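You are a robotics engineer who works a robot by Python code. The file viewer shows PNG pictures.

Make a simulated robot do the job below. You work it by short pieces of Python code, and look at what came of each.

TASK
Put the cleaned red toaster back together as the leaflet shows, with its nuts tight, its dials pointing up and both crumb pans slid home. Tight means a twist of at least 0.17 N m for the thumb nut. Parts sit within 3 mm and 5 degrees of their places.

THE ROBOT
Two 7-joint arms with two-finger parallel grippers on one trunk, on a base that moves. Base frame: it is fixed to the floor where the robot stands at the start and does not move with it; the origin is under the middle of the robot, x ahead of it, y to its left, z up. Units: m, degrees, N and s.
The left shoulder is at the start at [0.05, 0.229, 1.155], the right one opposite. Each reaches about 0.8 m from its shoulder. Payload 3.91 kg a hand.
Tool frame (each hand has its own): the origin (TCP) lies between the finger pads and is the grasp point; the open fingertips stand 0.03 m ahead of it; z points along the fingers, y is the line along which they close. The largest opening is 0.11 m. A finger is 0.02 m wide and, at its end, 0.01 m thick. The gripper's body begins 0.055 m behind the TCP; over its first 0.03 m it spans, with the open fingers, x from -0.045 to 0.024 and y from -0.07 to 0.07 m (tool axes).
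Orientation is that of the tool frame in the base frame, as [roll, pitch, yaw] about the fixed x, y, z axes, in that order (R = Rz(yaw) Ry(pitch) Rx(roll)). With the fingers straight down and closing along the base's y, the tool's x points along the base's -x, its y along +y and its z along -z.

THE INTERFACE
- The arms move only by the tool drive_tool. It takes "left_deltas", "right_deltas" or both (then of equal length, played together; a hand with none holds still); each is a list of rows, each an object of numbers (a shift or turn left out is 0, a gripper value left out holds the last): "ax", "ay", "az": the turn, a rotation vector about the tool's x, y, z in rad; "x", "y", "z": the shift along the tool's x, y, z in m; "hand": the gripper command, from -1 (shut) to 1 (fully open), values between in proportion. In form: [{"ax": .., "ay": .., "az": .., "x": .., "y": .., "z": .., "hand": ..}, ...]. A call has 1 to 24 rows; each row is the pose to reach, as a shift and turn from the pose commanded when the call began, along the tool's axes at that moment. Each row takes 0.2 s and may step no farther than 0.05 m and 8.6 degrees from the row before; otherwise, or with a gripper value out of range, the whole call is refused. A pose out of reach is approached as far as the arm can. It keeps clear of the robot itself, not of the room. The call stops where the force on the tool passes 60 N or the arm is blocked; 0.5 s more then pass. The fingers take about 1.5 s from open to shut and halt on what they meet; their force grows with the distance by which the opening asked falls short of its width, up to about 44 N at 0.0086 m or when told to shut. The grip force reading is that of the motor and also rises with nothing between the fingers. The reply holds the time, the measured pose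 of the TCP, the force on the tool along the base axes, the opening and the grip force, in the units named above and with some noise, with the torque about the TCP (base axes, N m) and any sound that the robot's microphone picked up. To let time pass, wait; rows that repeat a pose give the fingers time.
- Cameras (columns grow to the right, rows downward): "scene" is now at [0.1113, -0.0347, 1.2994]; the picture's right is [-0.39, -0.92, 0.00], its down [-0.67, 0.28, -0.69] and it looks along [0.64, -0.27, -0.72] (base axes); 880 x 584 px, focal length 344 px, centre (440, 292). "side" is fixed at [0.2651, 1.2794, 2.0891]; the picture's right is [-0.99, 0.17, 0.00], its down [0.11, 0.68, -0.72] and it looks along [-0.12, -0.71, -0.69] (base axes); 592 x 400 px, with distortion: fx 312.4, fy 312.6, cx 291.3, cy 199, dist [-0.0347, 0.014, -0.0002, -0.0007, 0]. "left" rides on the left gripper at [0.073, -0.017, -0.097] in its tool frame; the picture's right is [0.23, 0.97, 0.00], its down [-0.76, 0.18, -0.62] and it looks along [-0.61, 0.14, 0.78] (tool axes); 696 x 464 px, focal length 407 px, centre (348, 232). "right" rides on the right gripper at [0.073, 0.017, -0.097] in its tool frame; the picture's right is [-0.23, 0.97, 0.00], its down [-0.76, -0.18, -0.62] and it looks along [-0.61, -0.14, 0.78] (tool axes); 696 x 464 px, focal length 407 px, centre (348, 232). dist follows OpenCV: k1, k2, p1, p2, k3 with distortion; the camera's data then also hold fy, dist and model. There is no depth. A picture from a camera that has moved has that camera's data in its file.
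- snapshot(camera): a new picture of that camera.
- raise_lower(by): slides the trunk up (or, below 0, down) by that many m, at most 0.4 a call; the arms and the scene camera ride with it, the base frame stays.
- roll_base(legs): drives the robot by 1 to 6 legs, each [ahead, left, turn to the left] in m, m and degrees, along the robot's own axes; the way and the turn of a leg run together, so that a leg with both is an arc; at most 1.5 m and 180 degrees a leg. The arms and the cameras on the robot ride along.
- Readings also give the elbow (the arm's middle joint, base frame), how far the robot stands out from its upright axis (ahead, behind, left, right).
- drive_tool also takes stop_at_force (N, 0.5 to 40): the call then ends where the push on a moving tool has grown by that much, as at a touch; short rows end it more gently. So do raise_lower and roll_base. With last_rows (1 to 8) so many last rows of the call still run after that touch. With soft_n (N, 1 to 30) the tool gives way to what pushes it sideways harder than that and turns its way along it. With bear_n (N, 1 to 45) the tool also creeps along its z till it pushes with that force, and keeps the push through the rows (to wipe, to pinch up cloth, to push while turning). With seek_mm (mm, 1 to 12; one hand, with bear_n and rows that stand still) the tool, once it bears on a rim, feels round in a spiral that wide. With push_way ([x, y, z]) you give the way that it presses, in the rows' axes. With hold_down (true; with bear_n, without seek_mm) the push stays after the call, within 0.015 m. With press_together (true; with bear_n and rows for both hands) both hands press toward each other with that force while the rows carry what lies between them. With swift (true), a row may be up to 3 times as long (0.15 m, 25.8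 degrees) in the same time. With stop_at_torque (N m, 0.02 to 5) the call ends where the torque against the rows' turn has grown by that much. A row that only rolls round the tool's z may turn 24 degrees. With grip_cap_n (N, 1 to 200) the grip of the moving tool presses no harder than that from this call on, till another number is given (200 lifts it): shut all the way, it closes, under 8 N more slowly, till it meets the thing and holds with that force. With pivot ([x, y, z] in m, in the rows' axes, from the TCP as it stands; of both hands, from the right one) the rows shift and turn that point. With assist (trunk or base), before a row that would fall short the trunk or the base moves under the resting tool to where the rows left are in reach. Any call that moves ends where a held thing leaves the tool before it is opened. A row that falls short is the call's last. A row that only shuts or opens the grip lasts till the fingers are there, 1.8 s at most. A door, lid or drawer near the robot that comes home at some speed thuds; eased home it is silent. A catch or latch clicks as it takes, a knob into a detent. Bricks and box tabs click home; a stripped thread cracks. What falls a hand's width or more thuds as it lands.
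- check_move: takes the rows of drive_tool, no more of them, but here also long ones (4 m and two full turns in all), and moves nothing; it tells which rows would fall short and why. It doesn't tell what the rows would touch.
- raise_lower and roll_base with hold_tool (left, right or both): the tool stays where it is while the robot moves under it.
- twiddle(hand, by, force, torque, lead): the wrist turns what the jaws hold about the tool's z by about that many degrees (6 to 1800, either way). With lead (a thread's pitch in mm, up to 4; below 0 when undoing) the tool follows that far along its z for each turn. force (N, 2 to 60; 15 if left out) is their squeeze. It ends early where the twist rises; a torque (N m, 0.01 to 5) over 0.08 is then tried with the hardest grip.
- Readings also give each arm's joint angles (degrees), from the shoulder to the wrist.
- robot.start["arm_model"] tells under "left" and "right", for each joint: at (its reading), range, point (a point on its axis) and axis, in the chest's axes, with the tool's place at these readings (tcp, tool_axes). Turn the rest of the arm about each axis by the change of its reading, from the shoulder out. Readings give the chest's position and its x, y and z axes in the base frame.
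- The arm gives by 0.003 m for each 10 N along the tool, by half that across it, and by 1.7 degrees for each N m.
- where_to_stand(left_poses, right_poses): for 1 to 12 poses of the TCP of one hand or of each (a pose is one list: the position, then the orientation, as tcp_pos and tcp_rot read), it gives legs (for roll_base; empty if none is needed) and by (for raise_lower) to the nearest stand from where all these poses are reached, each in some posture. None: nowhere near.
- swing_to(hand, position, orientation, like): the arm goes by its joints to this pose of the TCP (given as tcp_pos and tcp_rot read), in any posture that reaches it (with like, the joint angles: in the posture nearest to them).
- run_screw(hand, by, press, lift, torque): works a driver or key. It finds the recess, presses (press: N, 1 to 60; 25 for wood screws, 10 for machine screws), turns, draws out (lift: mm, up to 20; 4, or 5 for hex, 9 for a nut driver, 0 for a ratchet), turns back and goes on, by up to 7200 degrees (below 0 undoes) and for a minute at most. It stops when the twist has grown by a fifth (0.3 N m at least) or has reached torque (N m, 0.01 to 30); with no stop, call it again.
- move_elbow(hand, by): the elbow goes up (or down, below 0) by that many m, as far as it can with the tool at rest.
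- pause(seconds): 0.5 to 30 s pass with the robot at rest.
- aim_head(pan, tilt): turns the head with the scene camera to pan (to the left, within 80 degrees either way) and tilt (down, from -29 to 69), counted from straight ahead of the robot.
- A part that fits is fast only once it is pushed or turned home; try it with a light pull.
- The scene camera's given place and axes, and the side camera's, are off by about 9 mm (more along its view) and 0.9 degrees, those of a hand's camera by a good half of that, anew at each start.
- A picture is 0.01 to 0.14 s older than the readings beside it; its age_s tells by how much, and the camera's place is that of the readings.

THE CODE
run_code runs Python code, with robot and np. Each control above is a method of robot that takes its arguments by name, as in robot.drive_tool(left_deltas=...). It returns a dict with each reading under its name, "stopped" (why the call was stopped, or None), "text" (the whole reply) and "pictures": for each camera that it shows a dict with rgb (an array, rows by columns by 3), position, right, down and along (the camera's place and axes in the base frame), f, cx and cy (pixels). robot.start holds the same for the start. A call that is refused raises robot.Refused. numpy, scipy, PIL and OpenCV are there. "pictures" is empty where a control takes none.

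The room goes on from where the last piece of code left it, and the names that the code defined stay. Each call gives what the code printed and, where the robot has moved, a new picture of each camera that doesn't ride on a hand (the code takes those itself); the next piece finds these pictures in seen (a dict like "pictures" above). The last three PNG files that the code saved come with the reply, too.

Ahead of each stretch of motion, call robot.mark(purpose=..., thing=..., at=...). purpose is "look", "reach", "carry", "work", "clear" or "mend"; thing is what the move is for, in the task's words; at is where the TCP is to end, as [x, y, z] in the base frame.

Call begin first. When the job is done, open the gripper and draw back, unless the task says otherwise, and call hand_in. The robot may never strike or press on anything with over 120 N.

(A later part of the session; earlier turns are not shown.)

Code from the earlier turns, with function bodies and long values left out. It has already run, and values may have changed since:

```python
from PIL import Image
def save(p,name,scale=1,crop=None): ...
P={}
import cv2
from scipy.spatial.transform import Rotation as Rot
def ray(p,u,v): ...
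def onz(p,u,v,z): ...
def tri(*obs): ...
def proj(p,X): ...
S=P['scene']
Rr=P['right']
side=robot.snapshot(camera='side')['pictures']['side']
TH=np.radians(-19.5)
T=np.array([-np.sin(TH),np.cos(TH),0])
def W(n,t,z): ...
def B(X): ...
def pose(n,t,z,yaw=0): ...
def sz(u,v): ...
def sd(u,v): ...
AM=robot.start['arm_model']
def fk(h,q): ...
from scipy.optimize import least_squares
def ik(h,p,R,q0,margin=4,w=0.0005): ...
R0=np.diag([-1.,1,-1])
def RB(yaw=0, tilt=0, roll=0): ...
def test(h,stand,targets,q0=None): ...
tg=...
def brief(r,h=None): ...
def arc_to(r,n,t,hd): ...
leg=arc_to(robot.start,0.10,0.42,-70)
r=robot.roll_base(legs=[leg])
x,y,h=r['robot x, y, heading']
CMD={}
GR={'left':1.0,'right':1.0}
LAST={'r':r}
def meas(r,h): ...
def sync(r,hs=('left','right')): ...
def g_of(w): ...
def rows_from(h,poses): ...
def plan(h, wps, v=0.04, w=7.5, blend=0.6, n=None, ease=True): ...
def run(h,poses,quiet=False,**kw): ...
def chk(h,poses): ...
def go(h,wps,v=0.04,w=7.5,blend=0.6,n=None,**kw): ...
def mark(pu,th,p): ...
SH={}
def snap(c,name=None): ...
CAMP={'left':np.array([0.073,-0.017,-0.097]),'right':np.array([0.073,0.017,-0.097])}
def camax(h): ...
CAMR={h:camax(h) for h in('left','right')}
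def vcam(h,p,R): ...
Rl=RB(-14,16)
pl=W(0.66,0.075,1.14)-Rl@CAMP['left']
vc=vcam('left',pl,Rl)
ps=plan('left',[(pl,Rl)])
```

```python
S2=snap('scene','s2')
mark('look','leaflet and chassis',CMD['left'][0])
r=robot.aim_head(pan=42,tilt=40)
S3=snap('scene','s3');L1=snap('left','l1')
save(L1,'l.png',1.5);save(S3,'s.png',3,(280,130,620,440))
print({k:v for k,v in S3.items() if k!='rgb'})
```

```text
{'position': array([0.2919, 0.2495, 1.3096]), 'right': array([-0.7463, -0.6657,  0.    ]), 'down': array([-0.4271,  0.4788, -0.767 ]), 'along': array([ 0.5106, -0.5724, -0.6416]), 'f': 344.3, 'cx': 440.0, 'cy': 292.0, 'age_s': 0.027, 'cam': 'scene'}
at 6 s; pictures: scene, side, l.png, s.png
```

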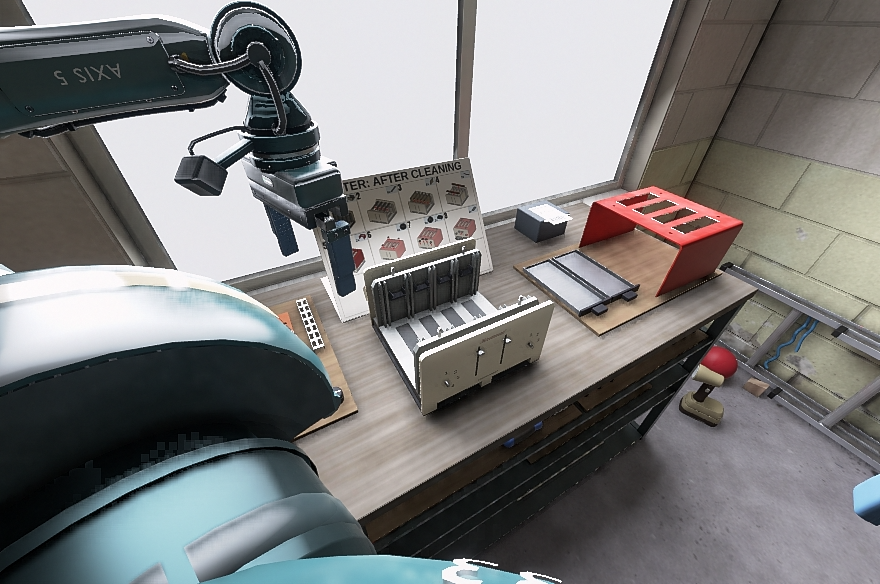

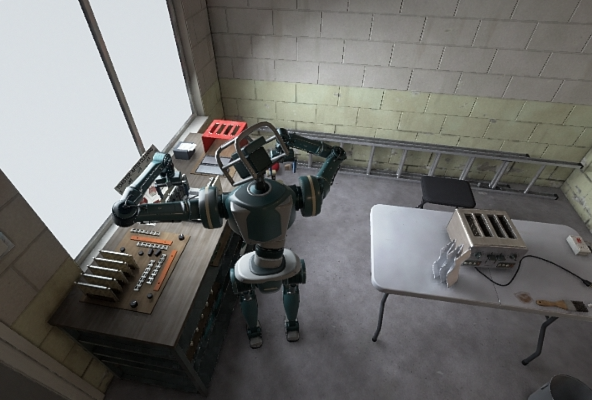

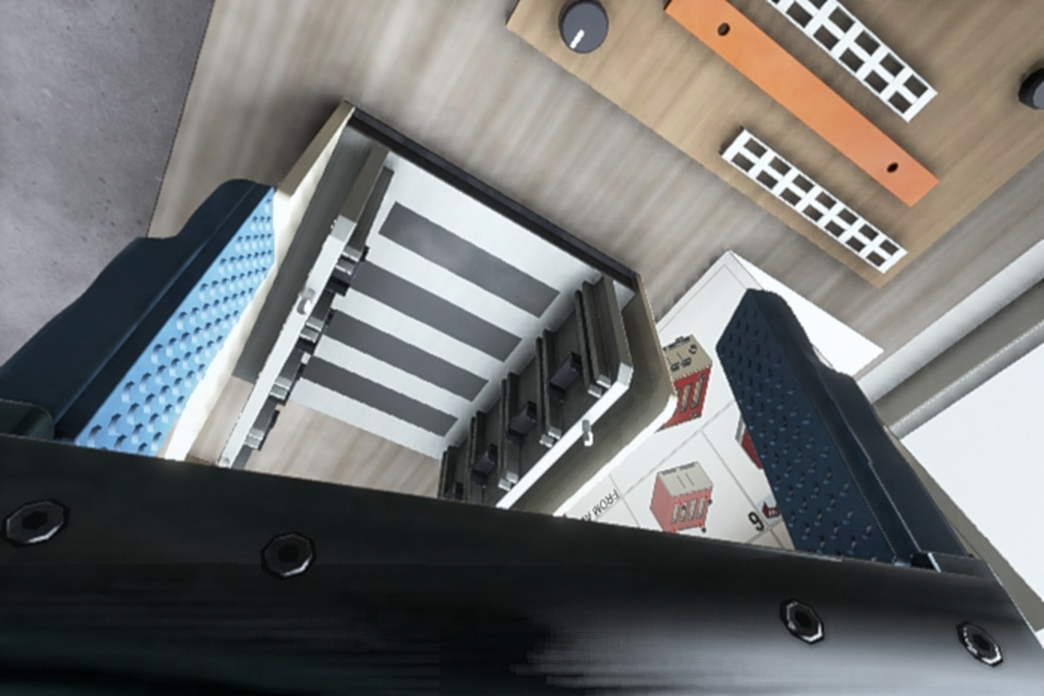

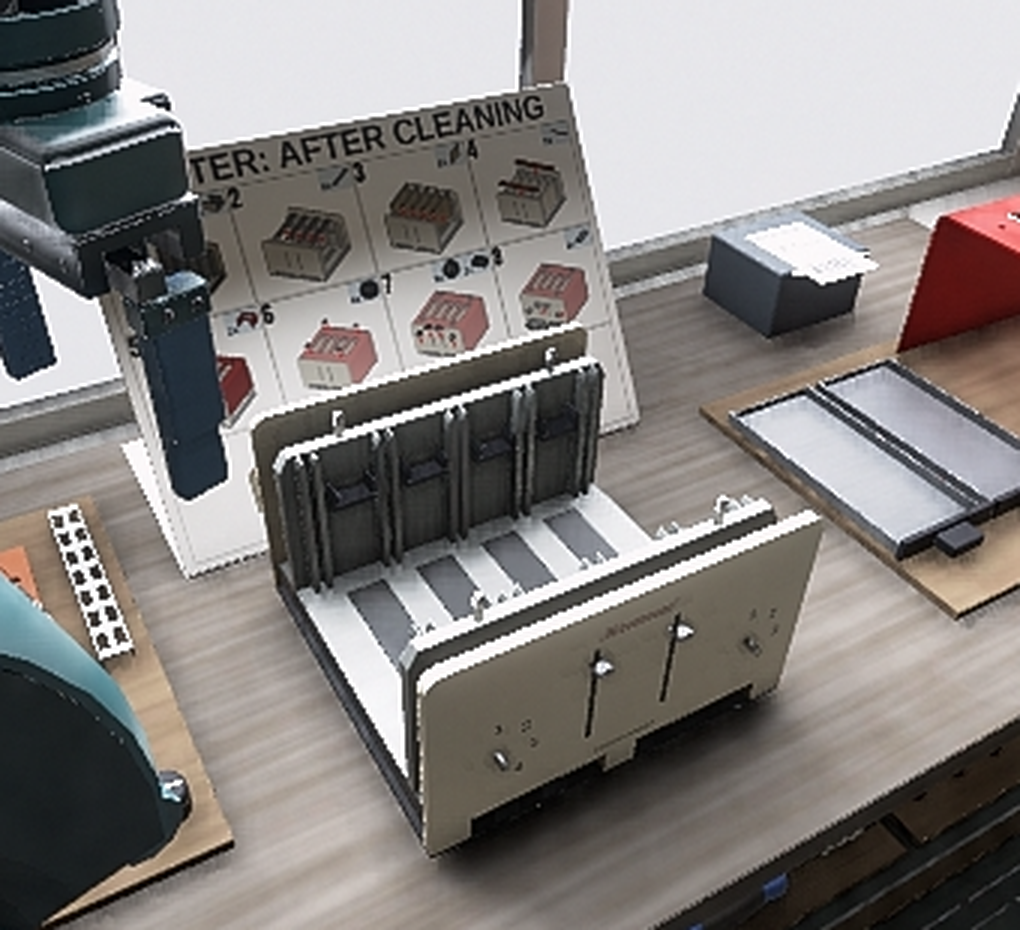

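```python
Rl=RB(-14,18);pl=W(0.665,0.085,1.135)-Rl@CAMP['left']
mark('look','leaflet',pl)
r=go('left',[(pl,Rl)])
L2=snap('left','l2')
def avg(c,n=4,name=None):
    ps=[snap(c) for i in range(n)];p=dict(ps[0]);p['rgb']=np.mean([q['rgb'] for q in ps],0).round().astype(np.uint8)
    for k in('position','right','down','along','tcp'):
        if k in p: p[k]=np.mean([q[k] for q in ps],0)
    if name: SH[name]=p
    return p
L2=avg('left',4,'l2')
Image.fromarray(L2['rgb'][::-1,::-1]).resize((1392,928),Image.LANCZOS).save('l.png')
```

```text
left B [0.7659 0.0746 1.0651] rot [-179.9, 18.0, 146.4] F(B) [-0.3 -0.4  1. ] M(B) [0.03 0.   0.02] w 0.11 gf 0.0 q [-42.4, 130.9, 24.0, 71.3, -69.6, 68.5, -118.1]
t 8.9 stopped None
  > left joints allow a turn about the tool's z of: [50.0, -300.0]
  err mm [ 0.4 -2.8 -0.2] deg [-0.09  0.02 -0.13]
at 9 s; pictures: scene, side, l.png
```

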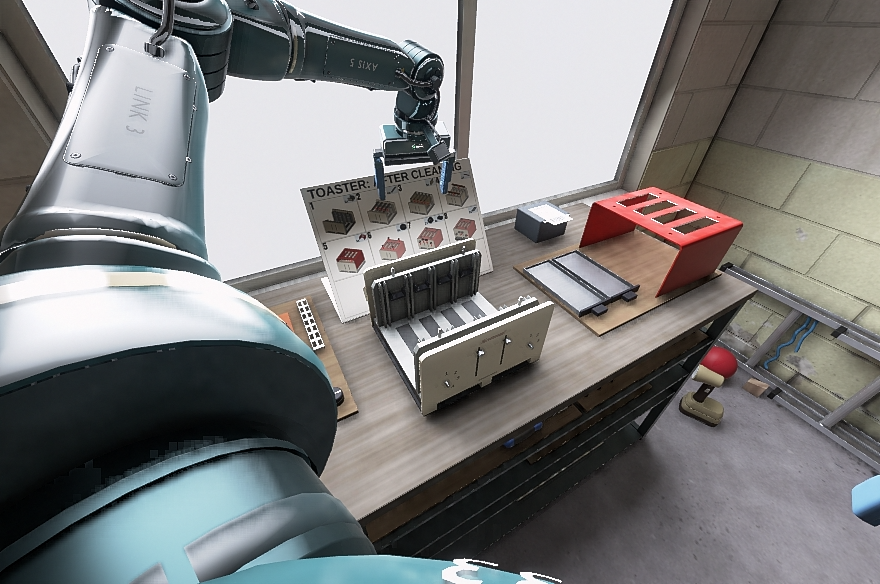

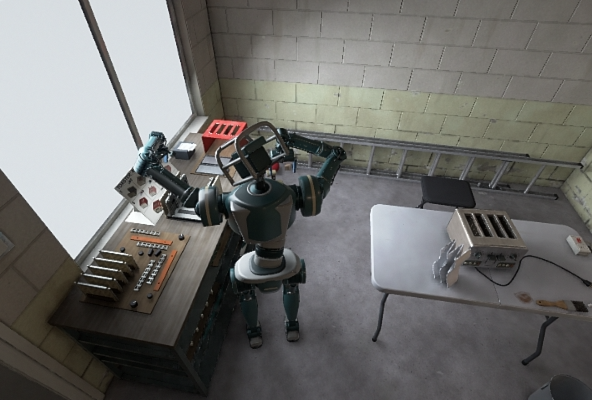

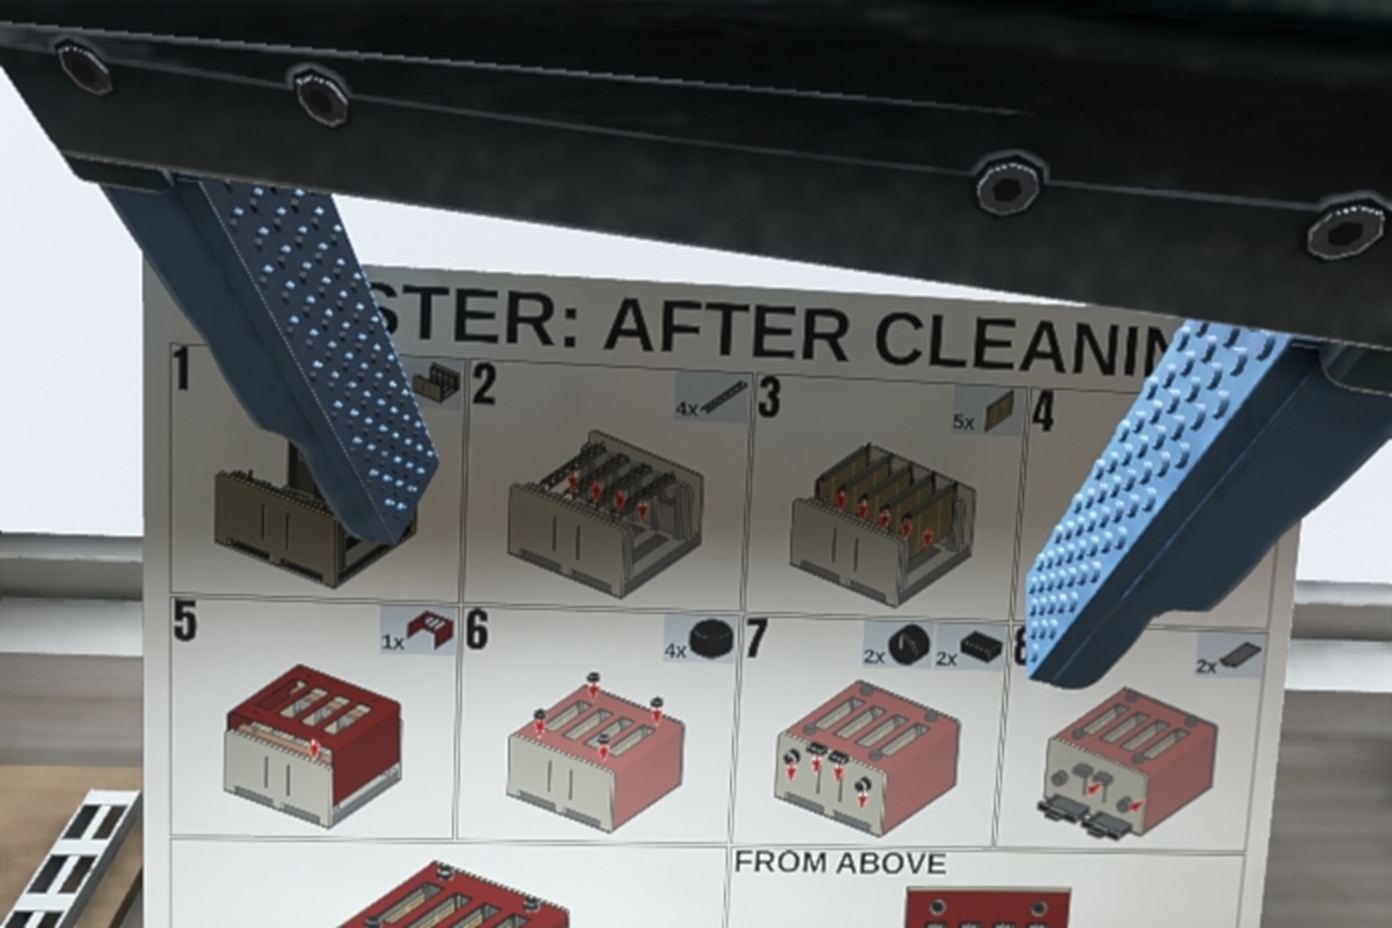

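```python
L2=avg('left',10,'l2')
im=Image.fromarray(L2['rgb'][::-1,::-1])
def enh(im,lo=1,hi=99.5,gam=0.85):
    a=np.asarray(im).astype(float);l,h=np.percentile(a,lo),np.percentile(a,hi)
    return Image.fromarray((255*np.clip((a-l)/(h-l),0,1)**gam).astype(np.uint8))
enh(im.crop((230,175,515,310)).resize((1425,675),Image.BICUBIC)).save('a.png')
enh(im.crop((360,300,645,430)).resize((1425,650),Image.BICUBIC)).save('b.png')
S4=avg('scene',8,'s4')
enh(Image.fromarray(S4['rgb']).crop((400,165,490,255)).resize((900,900),Image.BICUBIC)).save('c.png')
```

```text
at 9 s; pictures: a.png, b.png, c.png
```

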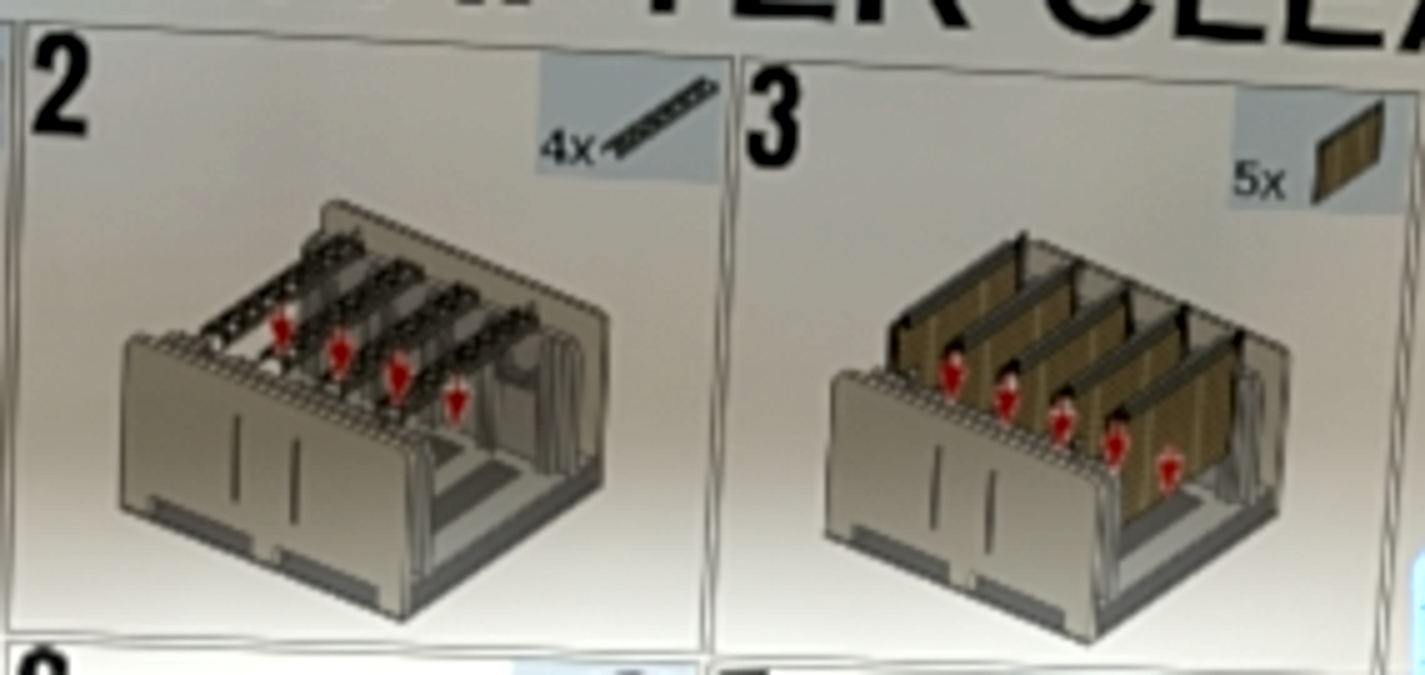

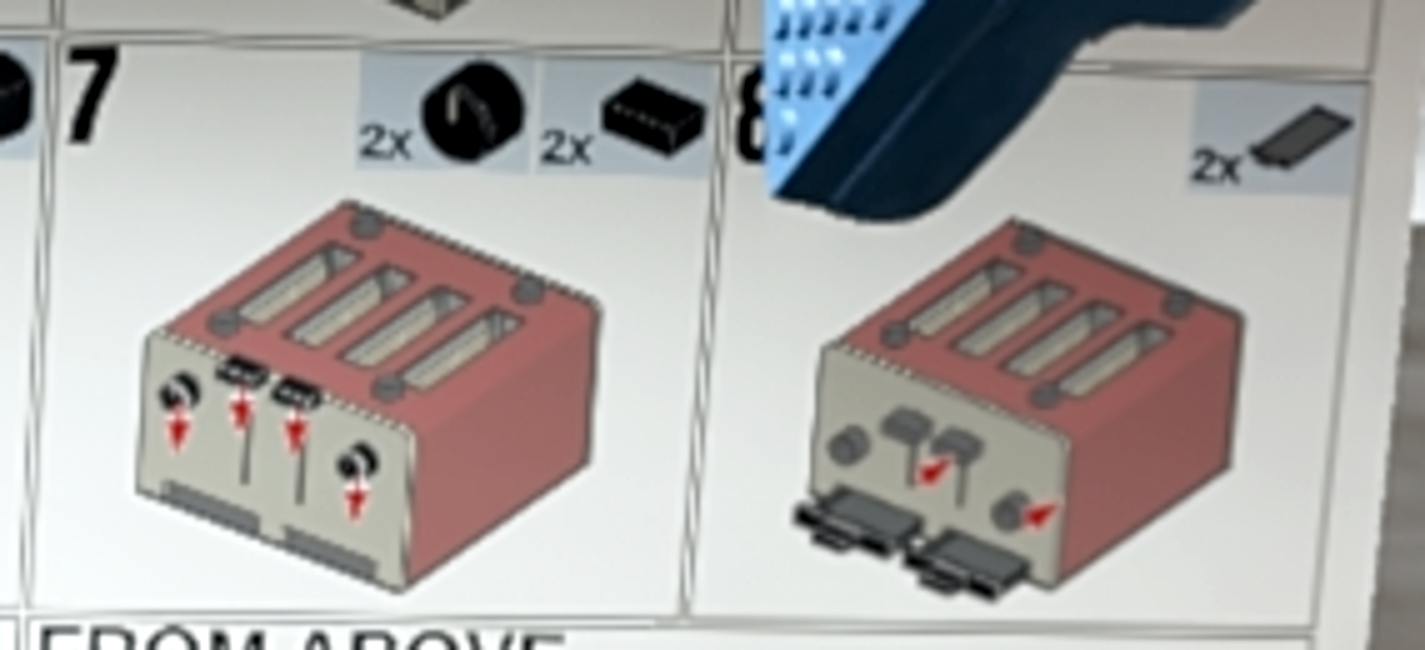

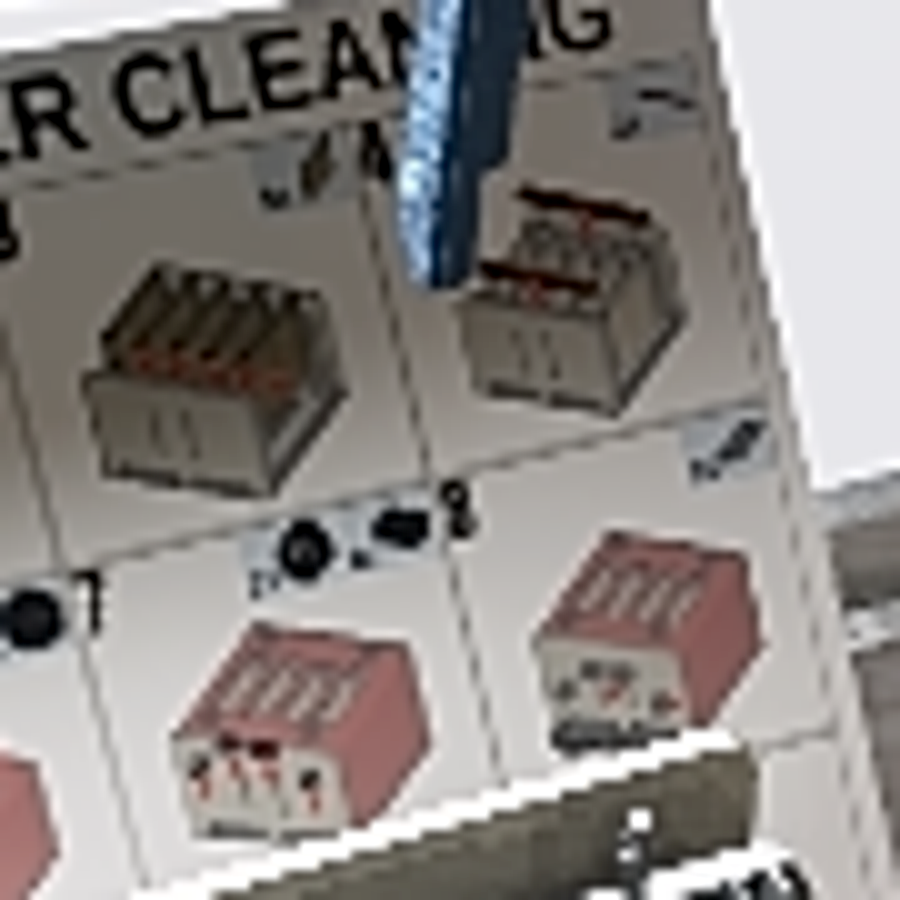

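```python
Ra=RB(-10,-6);pa=W(0.655,0.075,1.13)-Ra@CAMP['left'];print(B(pa))
mark('look','leaflet bottom row and chassis inside',pa)
r=go('left',[(pa,Ra)])
L3=avg('left',6,'l3')
def flip(p,name,s=2): Image.fromarray(p['rgb'][::-1,::-1]).resize((int(696*s),int(464*s)),Image.LANCZOS).save(name)
flip(L3,'a.png')
Rb=RB(0,-10);pb=W(0.56,0.07,1.03)
mark('look','chassis inside',pb)
r=go('left',[(pb,Rb)])
L4=avg('left',6,'l4');flip(L4,'b.png')
```

```text
[0.7195 0.0809 1.0259]
left B [0.7201 0.08   1.0268] rot [179.9, -6.1, 150.4] F(B) [ 0.7 -0.3  0.8] M(B) [ 0.01 -0.01 -0.01] w 0.11 gf 0.1 q [-54.0, 131.0, 31.3, 60.5, -49.8, 81.5, -124.8]
t 10.4 stopped None
  > left joints allow a turn about the tool's z of: [50.0, -310.0]
  err mm [ 0.6 -0.9  0.9] deg [ 0.12  0.08 -0.11]
left B [0.5601 0.0681 1.0309] rot [179.9, -10.0, 160.3] F(B) [-0.1  0.2 -0.9] M(B) [-0.01  0.03  0.02] w 0.11 gf 0.0 q [-42.7, 132.6, 31.1, 91.7, -48.5, 71.3, -89.8]
t 11.7 stopped None
  > left joints allow a turn about the tool's z of: [90.0, -270.0]
  err mm [ 0.1 -1.9  0.9] deg [ 0.1  -0.   -0.22]
at 12 s; pictures: scene, side, a.png, b.png
```

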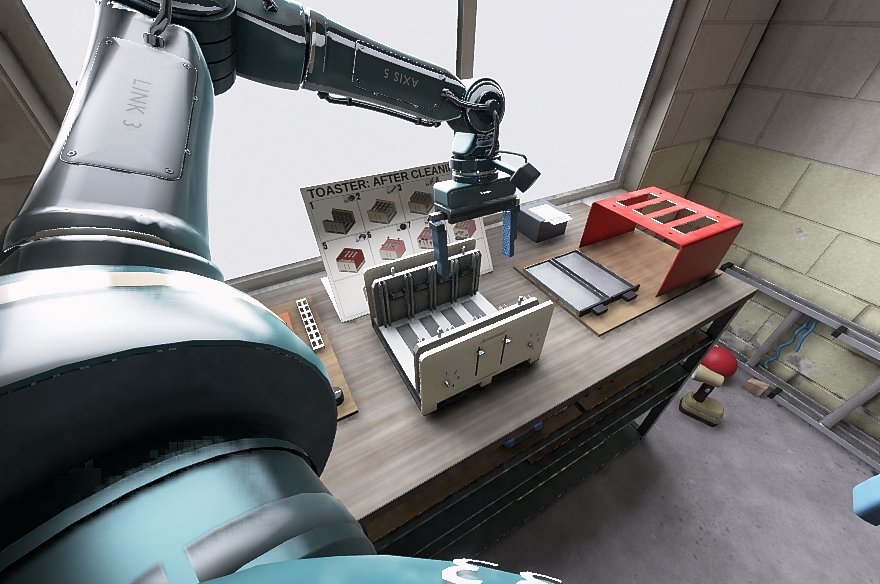

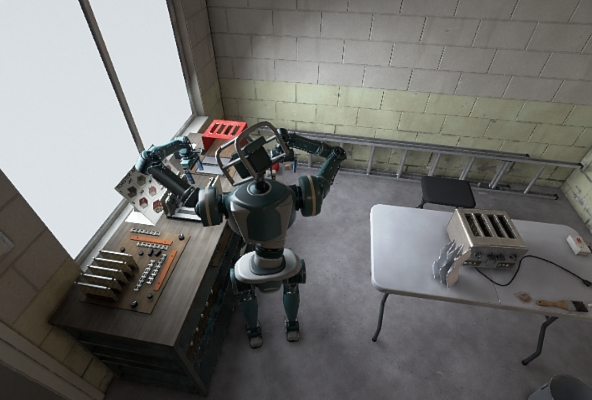

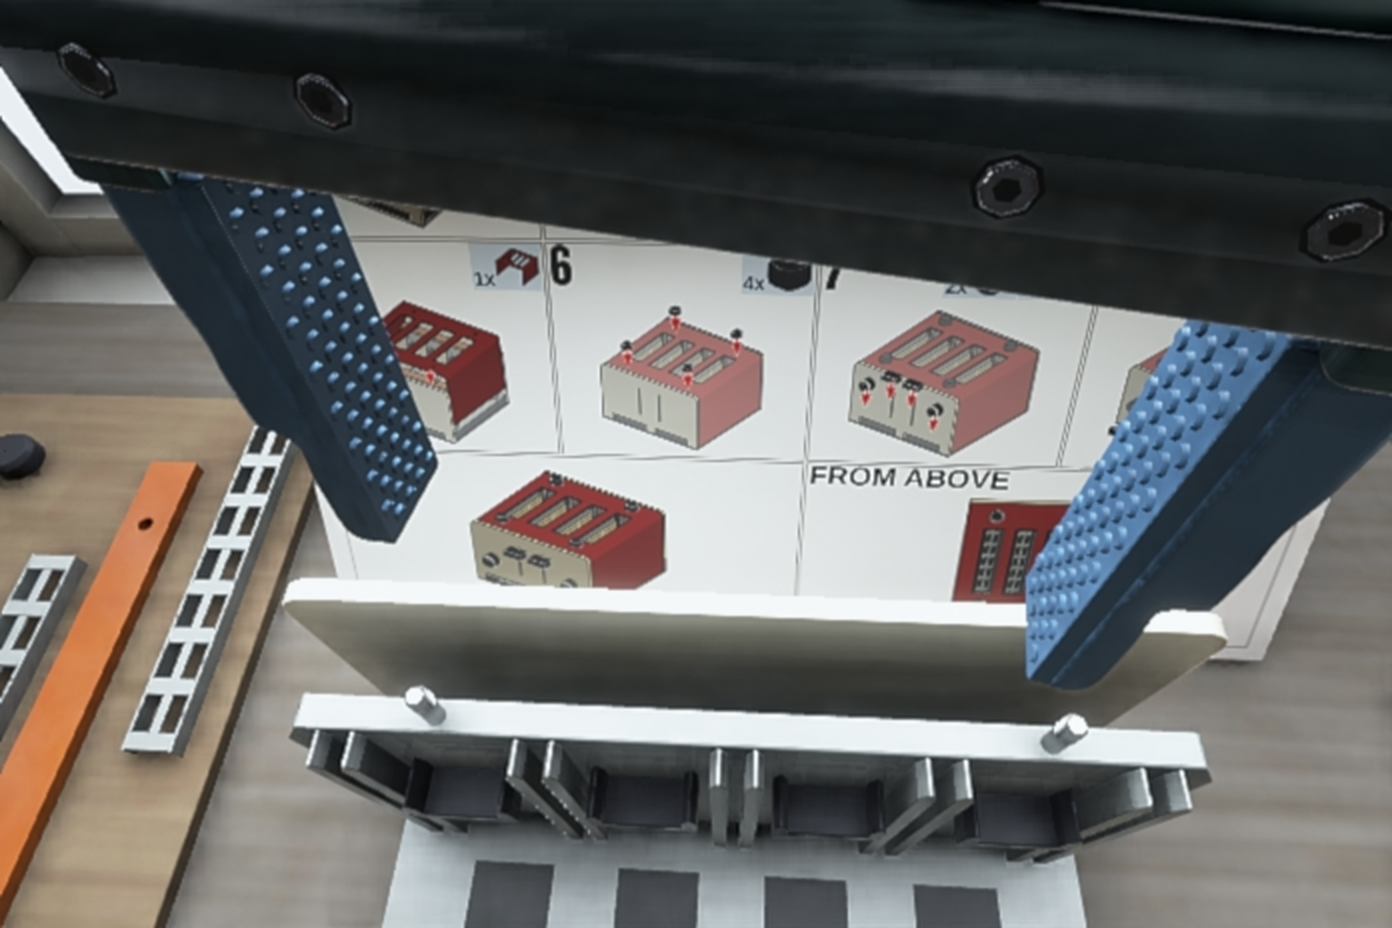

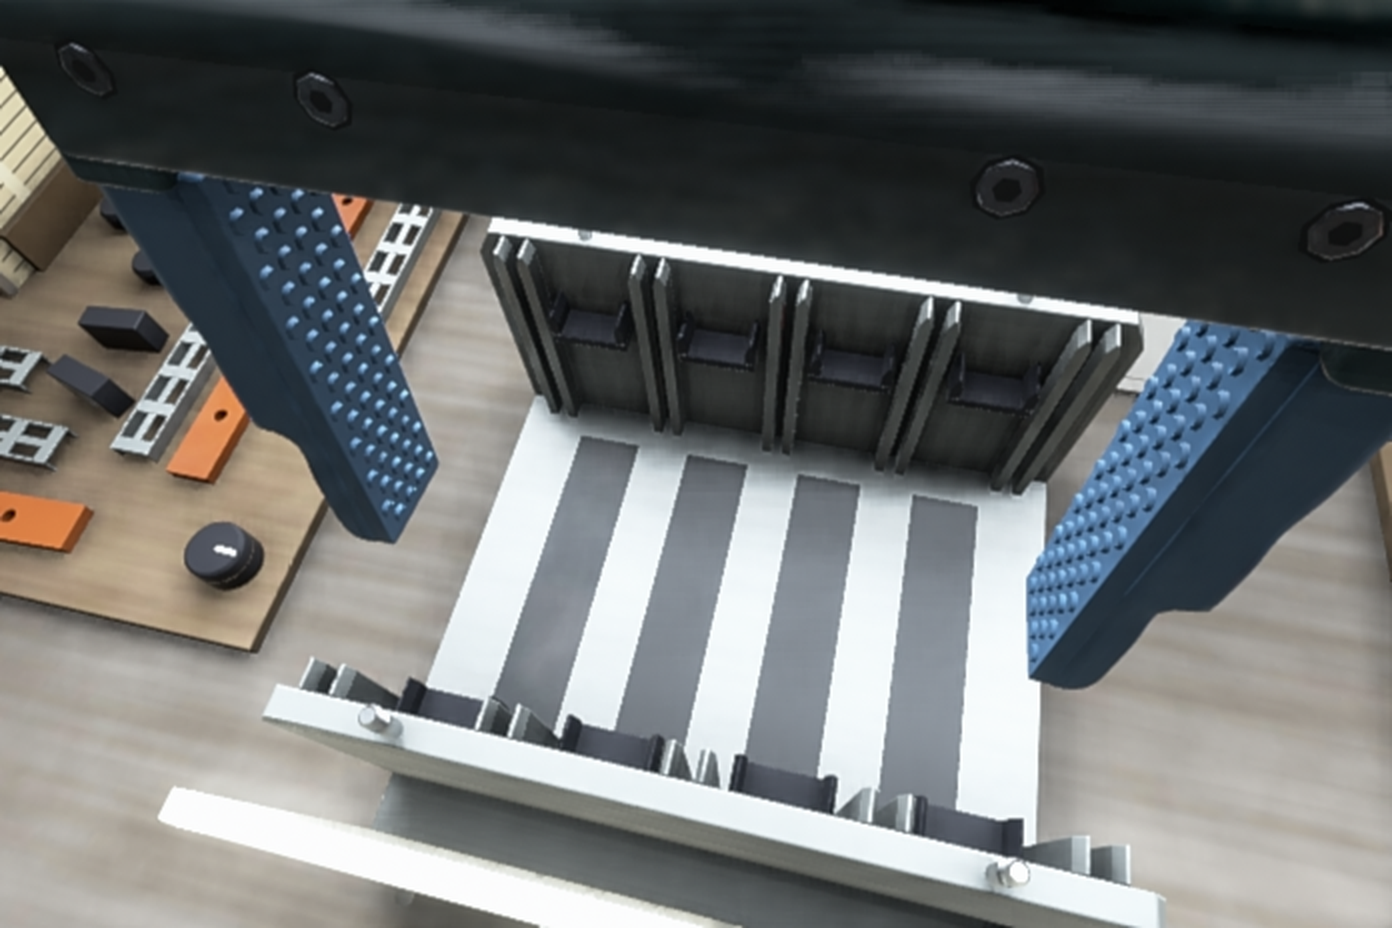

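```python
from PIL import ImageDraw
def F2(U,V): return (696-U/2,464-V/2)
def crops(items,name,half=16,s=8,cols=6):
    # items: (label,pic,u,v); draws a cross at (u,v)
    n=len(items);rows=(n+cols-1)//cols;sz=2*half*s
    out=Image.new('RGB',(cols*sz,rows*sz))
    for i,(lab,p,u,v) in enumerate(items):
        M=np.array([[1/s,0,u-half-0.5+0.5/s],[0,1/s,v-half-0.5+0.5/s]])
        a=cv2.warpAffine(p['rgb'],M,(sz,sz),flags=cv2.INTER_CUBIC|cv2.WARP_INVERSE_MAP)
        im=Image.fromarray(a);d=ImageDraw.Draw(im);c=sz/2
        for e in(-1,1):
            d.line([c+e*3,c,c+e*14,c],fill=(255,0,0));d.line([c,c+e*3,c,c+e*14],fill=(255,0,0))
        d.text((3,3),str(lab),fill=(0,255,0));d.rectangle([0,0,sz-1,sz-1],outline=(0,0,255))
        out.paste(im,((i%cols)*sz,(i//cols)*sz))
    out.save(name)
def subpix(p,u,v,w=3):
    g=cv2.cvtColor(p['rgb'],cv2.COLOR_RGB2GRAY).astype(np.float32)
    c=cv2.cornerSubPix(g,np.array([[[u-.5,v-.5]]],np.float32),(w,w),(-1,-1),(3,40,0.01))[0,0]
    return float(c[0]+.5),float(c[1]+.5)
def q15(U,V): return (U/1.5,V/1.5)
OB={
'd1L':{'l4':F2(582,436),'l3':F2(476,861),'l1':q15(560,292)},
'd1R':{'l4':F2(638,446),'l3':F2(554,866),'l1':q15(540,318)},
'd2L':{'l4':F2(688,455),'l3':F2(619,869),'l1':q15(521,340)},
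'd2R':{'l4':F2(747,465),'l3':F2(699,873),'l1':q15(504,362)},
'd3L':{'l4':F2(798,475),'l3':F2(764,877),'l1':q15(489,381)},
'd3R':{'l4':F2(860,485),'l3':F2(846,881),'l1':q15(472,402)},
'd4L':{'l4':F2(913,495),'l3':F2(914,885),'l1':q15(459,418)},
'd4R':{'l4':F2(977,506),'l3':F2(997,889),'l1':q15(444,436)},
'studBL':{'l3':F2(417,697),'l1':q15(587,439)},
'studFL':{'l4':F2(371,716),'l1':q15(303,309)},
'dial':{'l4':F2(225,550),'l1':q15(577,38)},
'holeN':{'l4':F2(221,415),'l1':q15(724,29)},
'holeF':{'l3':F2(146,523),'l1':q15(892,167),'l4':F2(349,202)},
'matFR':{'l4':F2(255,650),'l1':q15(506,25)},
'rackA_nl':{'l3':F2(122,748),'l1':q15(744,128)},
'rackA_nr':{'l3':F2(174,751),'l1':q15(723,153)},
'rackB_fl':{'l3':F2(33,556),'l1':q15(936,93)},
'rackB_fr':{'l3':F2(77,558),'l1':q15(908,121)},
'barF_l':{'l3':F2(152,462),'l1':q15(938,181)},
'barF_r':{'l3':F2(195,463),'l1':q15(911,206)},
'wallB_L':{'l3':F2(303,694),'l4':F2(493,218),'l1':q15(634,368)},
}
for k in OB:
    if k[0]=='d' and k!='dial':
        for v in OB[k]: OB[k][v]=subpix(SH[v],*OB[k][v])
it=[(k+' '+v,SH[v],*uv) for k in OB for v,uv in OB[k].items()]
crops(it[:24],'a.png',12,8,8);crops(it[24:],'b.png',12,8,8)
for k in OB:
    X,e=tri(*[(SH[v],*uv) for v,uv in OB[k].items()]);print(k,B(X),e)
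```

```text
d1L [0.6887 0.1651 0.799 ] [0.0011, 0.0018, 0.0026]
d1R [0.6886 0.1354 0.7992] [0.0012, 0.0021, 0.0031]
d2L [0.6886 0.1114 0.7997] [0.0013, 0.0022, 0.0034]
d2R [0.6884 0.0816 0.7999] [0.0011, 0.0021, 0.0031]
d3L [0.6885 0.0581 0.7999] [0.0009, 0.0021, 0.0029]
d3R [0.6882 0.0285 0.8006] [0.001, 0.0022, 0.0032]
d4L [0.6883 0.0049 0.8014] [0.0013, 0.0021, 0.0033]
d4R [ 0.6884 -0.0253  0.7994] [0.0008, 0.0021, 0.0029]
studBL [0.7114 0.1498 0.9282] [0.0025, 0.0025]
studFL [0.5259 0.1514 0.9304] [0.002, 0.002]
dial [0.5962 0.315  0.7952] [0.0026, 0.0026]
holeN [0.6705 0.3651 0.783 ] [0.0025, 0.0025]
holeF [0.8339 0.3648 0.7806] [0.002, 0.0038, 0.0019]
matFR [0.5592 0.2942 0.7704] [0.0026, 0.0026]
rackA_nl [0.7262 0.3294 0.7792] [0.0029, 0.0029]
rackA_nr [0.7272 0.3087 0.7764] [0.0023, 0.0023]
rackB_fl [0.8136 0.4122 0.7807] [0.0024, 0.0024]
rackB_fr [0.8142 0.3912 0.7795] [0.002, 0.002]
barF_l [0.8691 0.3761 0.7801] [0.0027, 0.0027]
barF_r [0.8699 0.3536 0.7795] [0.0024, 0.0024]
wallB_L [0.7194 0.1942 0.9032] [0.0011, 0.0047, 0.0055]
at 12 s; pictures: a.png, b.png
```

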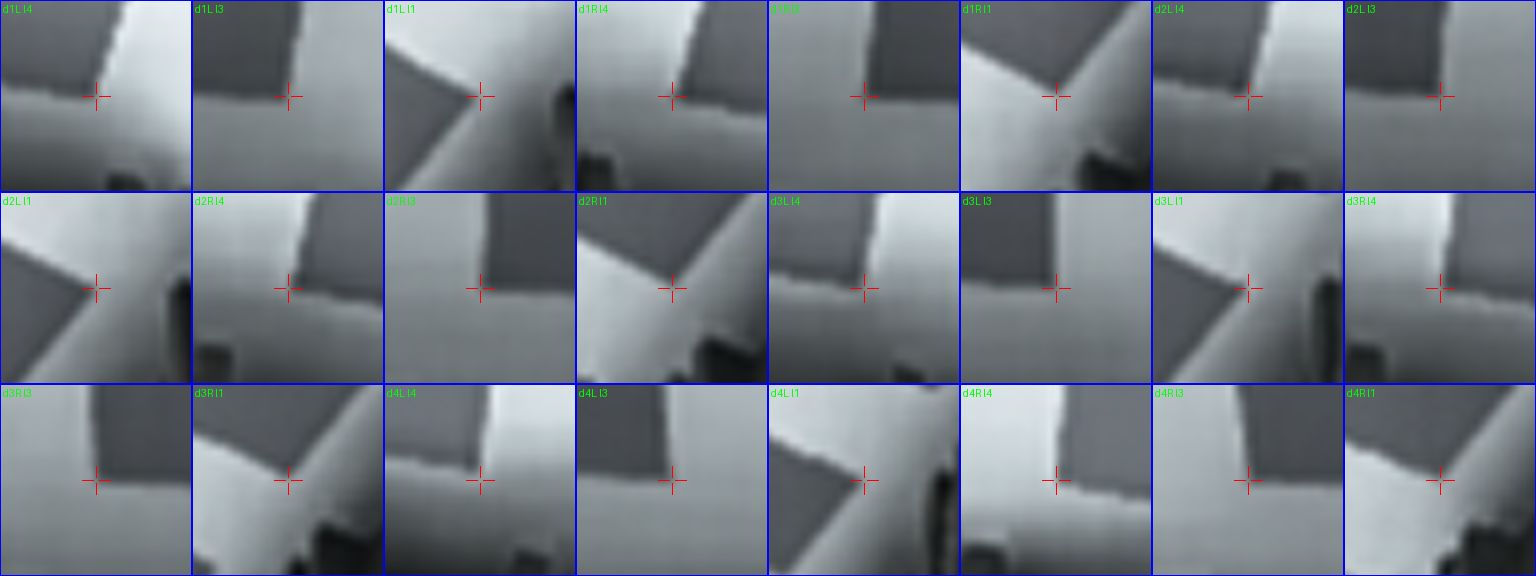

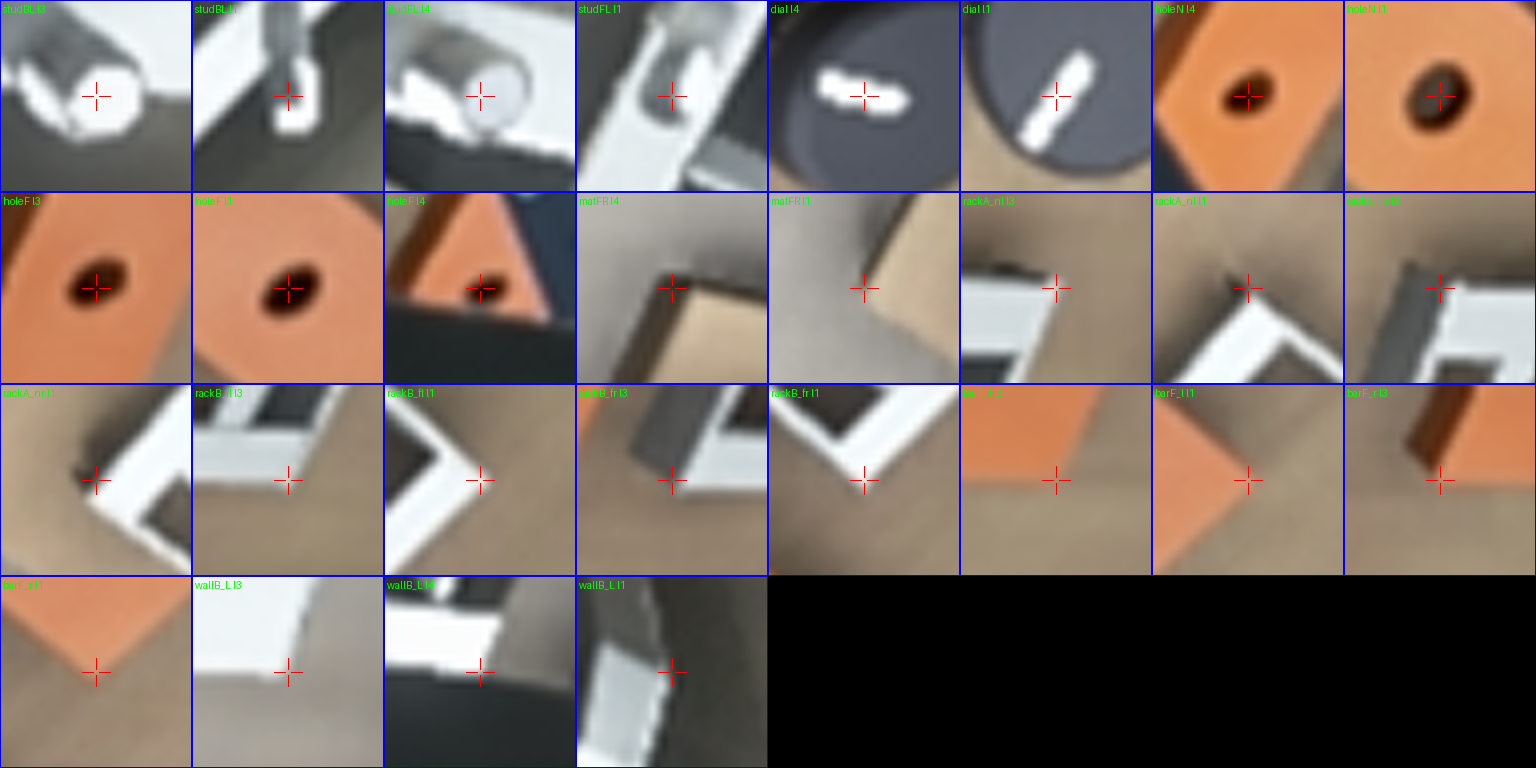

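```python
def adj(k,v,du,dv): u,w=OB[k][v];OB[k][v]=(u+du/8,w+dv/8)
adj('studBL','l3',10,4);adj('studBL','l1',8,22);adj('studFL','l4',15,0);adj('studFL','l1',-8,8)
adj('dial','l4',-1,-4);adj('dial','l1',1,4);adj('holeN','l4',0,-2);adj('holeN','l1',-2,2);adj('holeF','l3',2,-5);adj('holeF','l1',2,2);adj('holeF','l4',6,2)
adj('matFR','l4',18,1);adj('matFR','l1',2,4);adj('rackA_nl','l3',5,-9);adj('rackA_nl','l1',2,4);adj('rackA_nr','l3',12,-3);adj('rackA_nr','l1',-10,15)
adj('rackB_fl','l3',0,7);adj('rackB_fl','l1',7,1);adj('rackB_fr','l3',4,11);adj('rackB_fr','l1',0,12);adj('barF_l','l3',2,0);adj('barF_r','l3',-3,-2);adj('barF_r','l1',0,6)
del OB['wallB_L']
# leaflet matches l2-l3 through plane warps
def plane_warp(p,o,e1,e2,w,h,res):
    j,i=np.meshgrid(np.arange(w),np.arange(h))
    X=o+(j[...,None]+.5)*res*e1+(i[...,None]+.5)*res*e2
    uv=proj(p,X.reshape(-1,3)).reshape(h,w,2).astype(np.float32)
    return cv2.remap(p['rgb'],uv[...,0]-.5,uv[...,1]-.5,cv2.INTER_CUBIC),uv
def sift_pairs(a,b,ma=None,mb=None,ratio=0.75):
    s=cv2.SIFT_create(contrastThreshold=0.02)
    ka,da=s.detectAndCompute(cv2.cvtColor(a,cv2.COLOR_RGB2GRAY),ma);kb,db=s.detectAndCompute(cv2.cvtColor(b,cv2.COLOR_RGB2GRAY),mb)
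    m=[x for x,y in cv2.BFMatcher().knnMatch(da,db,k=2) if x.distance<ratio*y.distance]
    return np.array([ka[x.queryIdx].pt for x in m]),np.array([kb[x.trainIdx].pt for x in m])
o=W(0.945,0.27,1.02);e1=-T;e2=W(-0.14,0,-0.265);e2/=np.linalg.norm(e2)
wp={v:plane_warp(SH[v],o,e1,e2,900,640,0.0005) for v in('l2','l3','l1','s4')}
def samp(uv,pt): return tuple(float(cv2.getRectSubPix(np.ascontiguousarray(uv[...,c]),(1,1),tuple(map(float,pt)))[0,0]) for c in(0,1))
for va,vb,mx in [('l2','l3',40),('l2','s4',25),('l2','l1',15)]:
    a,b=sift_pairs(wp[va][0],wp[vb][0],ratio=0.8)
    ok=np.linalg.norm(a-b,axis=1)<90;a,b=a[ok],b[ok]
    H,inl=cv2.findHomography(a,b,cv2.RANSAC,1.5 if vb!='s4' else 2.5);inl=inl.ravel()>0;print(va,vb,len(a),inl.sum())
    if inl.sum()<10: continue
    idx=np.where(inl)[0];idx=idx[np.linspace(0,len(idx)-1,min(mx,len(idx))).astype(int)]
    for i in idx: OB[f'lf{vb}{i}']={va:samp(wp[va][1],a[i]),vb:samp(wp[vb][1],b[i])}
SH['s0']=dict(S,cam='scene');SH['r0']=dict(Rr,cam='right')
CAL={c:np.zeros(6) for c in('left','right','scene')}
def cor(p,c=None,e=None):
    c=CAL[p['cam']] if c is None else c
    A=np.array([p['right'],p['down'],p['along']]).T;U,_,Vt=np.linalg.svd(A);A=U@Vt
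    if e is not None: c=c+e
    A2=A@Rot.from_rotvec(c[3:]).as_matrix()
    q=dict(p);q.update(position=p['position']+A@c[:3],right=A2[:,0],down=A2[:,1],along=A2[:,2]);return q
def ba(OB,sig=0.5,verbose=True):
    from scipy.sparse import lil_matrix
    ks=[k for k in OB if len(OB[k])>1];vs=sorted({v for k in ks for v in OB[k]});cs=list(CAL)
    X0=np.array([tri(*[(cor(SH[v]),*uv) for v,uv in OB[k].items()])[0] for k in ks])
    idx={v:[i for i,k in enumerate(ks) if v in OB[k]] for v in vs};uvs={v:np.array([OB[ks[i]][v] for i in idx[v]]) for v in vs}
    nv=len(vs);sc=np.r_[[.004]*3,[.007]*3];se=np.r_[[.0003]*3,[.0008]*3]
    def un(x): return x[:18].reshape(3,6),x[18:18+6*nv].reshape(nv,6),x[18+6*nv:].reshape(-1,3)
    def f(x):
        C,E,X=un(x);out=[]
        for j,v in enumerate(vs):
            e=(proj(cor(SH[v],C[cs.index(SH[v]['cam'])],E[j]),X[idx[v]])-uvs[v]).ravel()/sig
            out.append(np.sign(e)*np.sqrt(2*4*(np.sqrt(1+e*e/4)-1)))
        return np.concatenate(out+[(C/sc/np.array([[1],[1],[1.6]])).ravel(),(E/se).ravel()])
    x0=np.r_[np.array([CAL[c] for c in cs]).ravel(),np.zeros(6*nv),X0.ravel()]
    s=least_squares(f,x0,x_scale=0.001,max_nfev=30)
    C,E,X=un(s.x);cov=np.linalg.inv(s.jac.T@s.jac);sd_=np.sqrt(np.diag(cov))
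    for i,c in enumerate(cs):
        CAL[c]=C[i]
        if verbose: print(c,'mm',np.round(C[i,:3]*1000,1),'+-',np.round(sd_[6*i:6*i+3]*1000,1),'deg',np.round(np.degrees(C[i,3:]),2),'+-',np.round(np.degrees(sd_[6*i+3:6*i+6]),2))
    for j,v in enumerate(vs):
        SH[v]['e']=E[j]
        e=proj(cor(SH[v],None,E[j]),X[idx[v]])-uvs[v];n_=np.linalg.norm(e,axis=1)
        if verbose: print(v,len(e),'rms',round(float(np.sqrt((e**2).mean())),2),'worst',ks[idx[v][n_.argmax()]],round(float(n_.max()),1),'e',np.round(E[j,:3]*1000,1),np.round(np.degrees(E[j,3:]),2))
    return dict(zip(ks,X))
PT=ba(OB)
for k in PT:
    if not k.startswith('lf'): print(k,B(PT[k]))
```

```text
l2 l3 369 280
l2 s4 153 107
l2 l1 57 40
left mm [ 1.2 -1.4  0.4] +- [1.1 1.4 1.1] deg [ 0.37  0.26 -0.05] +- [0.1  0.12 0.12]
right mm [-0.  0. -0.] +- [4. 4. 4.] deg [ 0. -0.  0.] +- [0.4 0.4 0.4]
scene mm [-1.1 -2.9 -1.1] +- [5.  5.3 6.2] deg [ 0.59  0.11 -0.17] +- [0.35 0.34 0.23]
l1 35 rms 0.14 worst d1L 0.5 e [ 0.   0.1 -0.1] [-0.02  0.01  0.02]
l2 80 rms 0.07 worst lfl355 0.4 e [-0.1 -0.  -0. ] [ 0.   -0.01 -0.  ]
l3 56 rms 0.11 worst lfl355 0.5 e [ 0.2 -0.1  0. ] [ 0.02  0.02 -0.02]
l4 13 rms 0.16 worst d4L 0.4 e [-0.1 -0.   0.1] [ 0.   -0.02  0.01]
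s4 25 rms 0.11 worst lfs499 0.3 e [-0. -0. -0.] [ 0.  0. -0.]
d1L [0.6872 0.1687 0.7945]
d1R [0.6873 0.1387 0.7944]
d2L [0.6875 0.1146 0.7946]
d2R [0.6875 0.0845 0.7945]
d3L [0.6877 0.0607 0.7942]
d3R [0.6876 0.0307 0.7945]
d4L [0.6877 0.0068 0.7955]
d4R [ 0.688  -0.0238  0.7928]
studBL [0.7109 0.1533 0.9282]
studFL [0.5248 0.1541 0.9285]
dial [0.595  0.3191 0.7907]
holeN [0.6695 0.3699 0.7785]
holeF [0.8315 0.3698 0.7777]
matFR [0.5573 0.2986 0.7687]
rackA_nl [0.7235 0.3335 0.7791]
rackA_nr [0.7238 0.3115 0.7788]
rackB_fl [0.8119 0.4172 0.7799]
rackB_fr [0.812  0.3948 0.7805]
barF_l [0.8667 0.381  0.7788]
barF_r [0.8679 0.3581 0.7779]
at 12 s; pictures: none, as the robot has not moved
```

```python
def C_(v): 
    p=SH[v] if isinstance(v,str) else v
    return cor(p,None,p.get('e'))
def zoom(v,box,s,name,flipv=False,gam=1.0,pts=None,segs=None,tick=10):
    p=SH[v] if isinstance(v,str) else v
    x0,y0,x1,y1=box
    a=(255*(p['rgb']/255.)**gam).astype(np.uint8)
    im=Image.fromarray(a).crop(box).resize((int((x1-x0)*s),int((y1-y0)*s)),Image.BICUBIC);d=ImageDraw.Draw(im)
    c=C_(p)
    def px(X): u=proj(c,X);return ((u[0]-x0)*s,(u[1]-y0)*s)
    for X in (pts if pts is not None else []):
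        x,y=px(X);d.line([x-5,y,x+5,y],fill=(255,0,0));d.line([x,y-5,x,y+5],fill=(255,0,0))
    for a_,b_ in (segs or []): d.line([*px(a_),*px(b_)],fill=(0,255,0))
    if tick:
        for x in range((x0//tick+1)*tick,x1,tick):
            d.line([(x-x0)*s,0,(x-x0)*s,6],fill=(255,255,0))
            if x%(2*tick)==0: d.text(((x-x0)*s-8,8),str(x),fill=(255,0,255))
        for y in range((y0//tick+1)*tick,y1,tick):
            d.line([0,(y-y0)*s,6,(y-y0)*s],fill=(255,255,0))
            if y%(2*tick)==0: d.text((8,(y-y0)*s-5),str(y),fill=(255,0,255))
    im.save(name)
zoom('l3',(230,20,450,130),7,'a.png',gam=0.55)
zoom('l4',(220,230,400,350),8,'b.png',gam=0.55)
zoom('l4',(220,20,440,130),7,'c.png',gam=0.6)
```

```text
at 12 s; pictures: a.png, b.png, c.png
```

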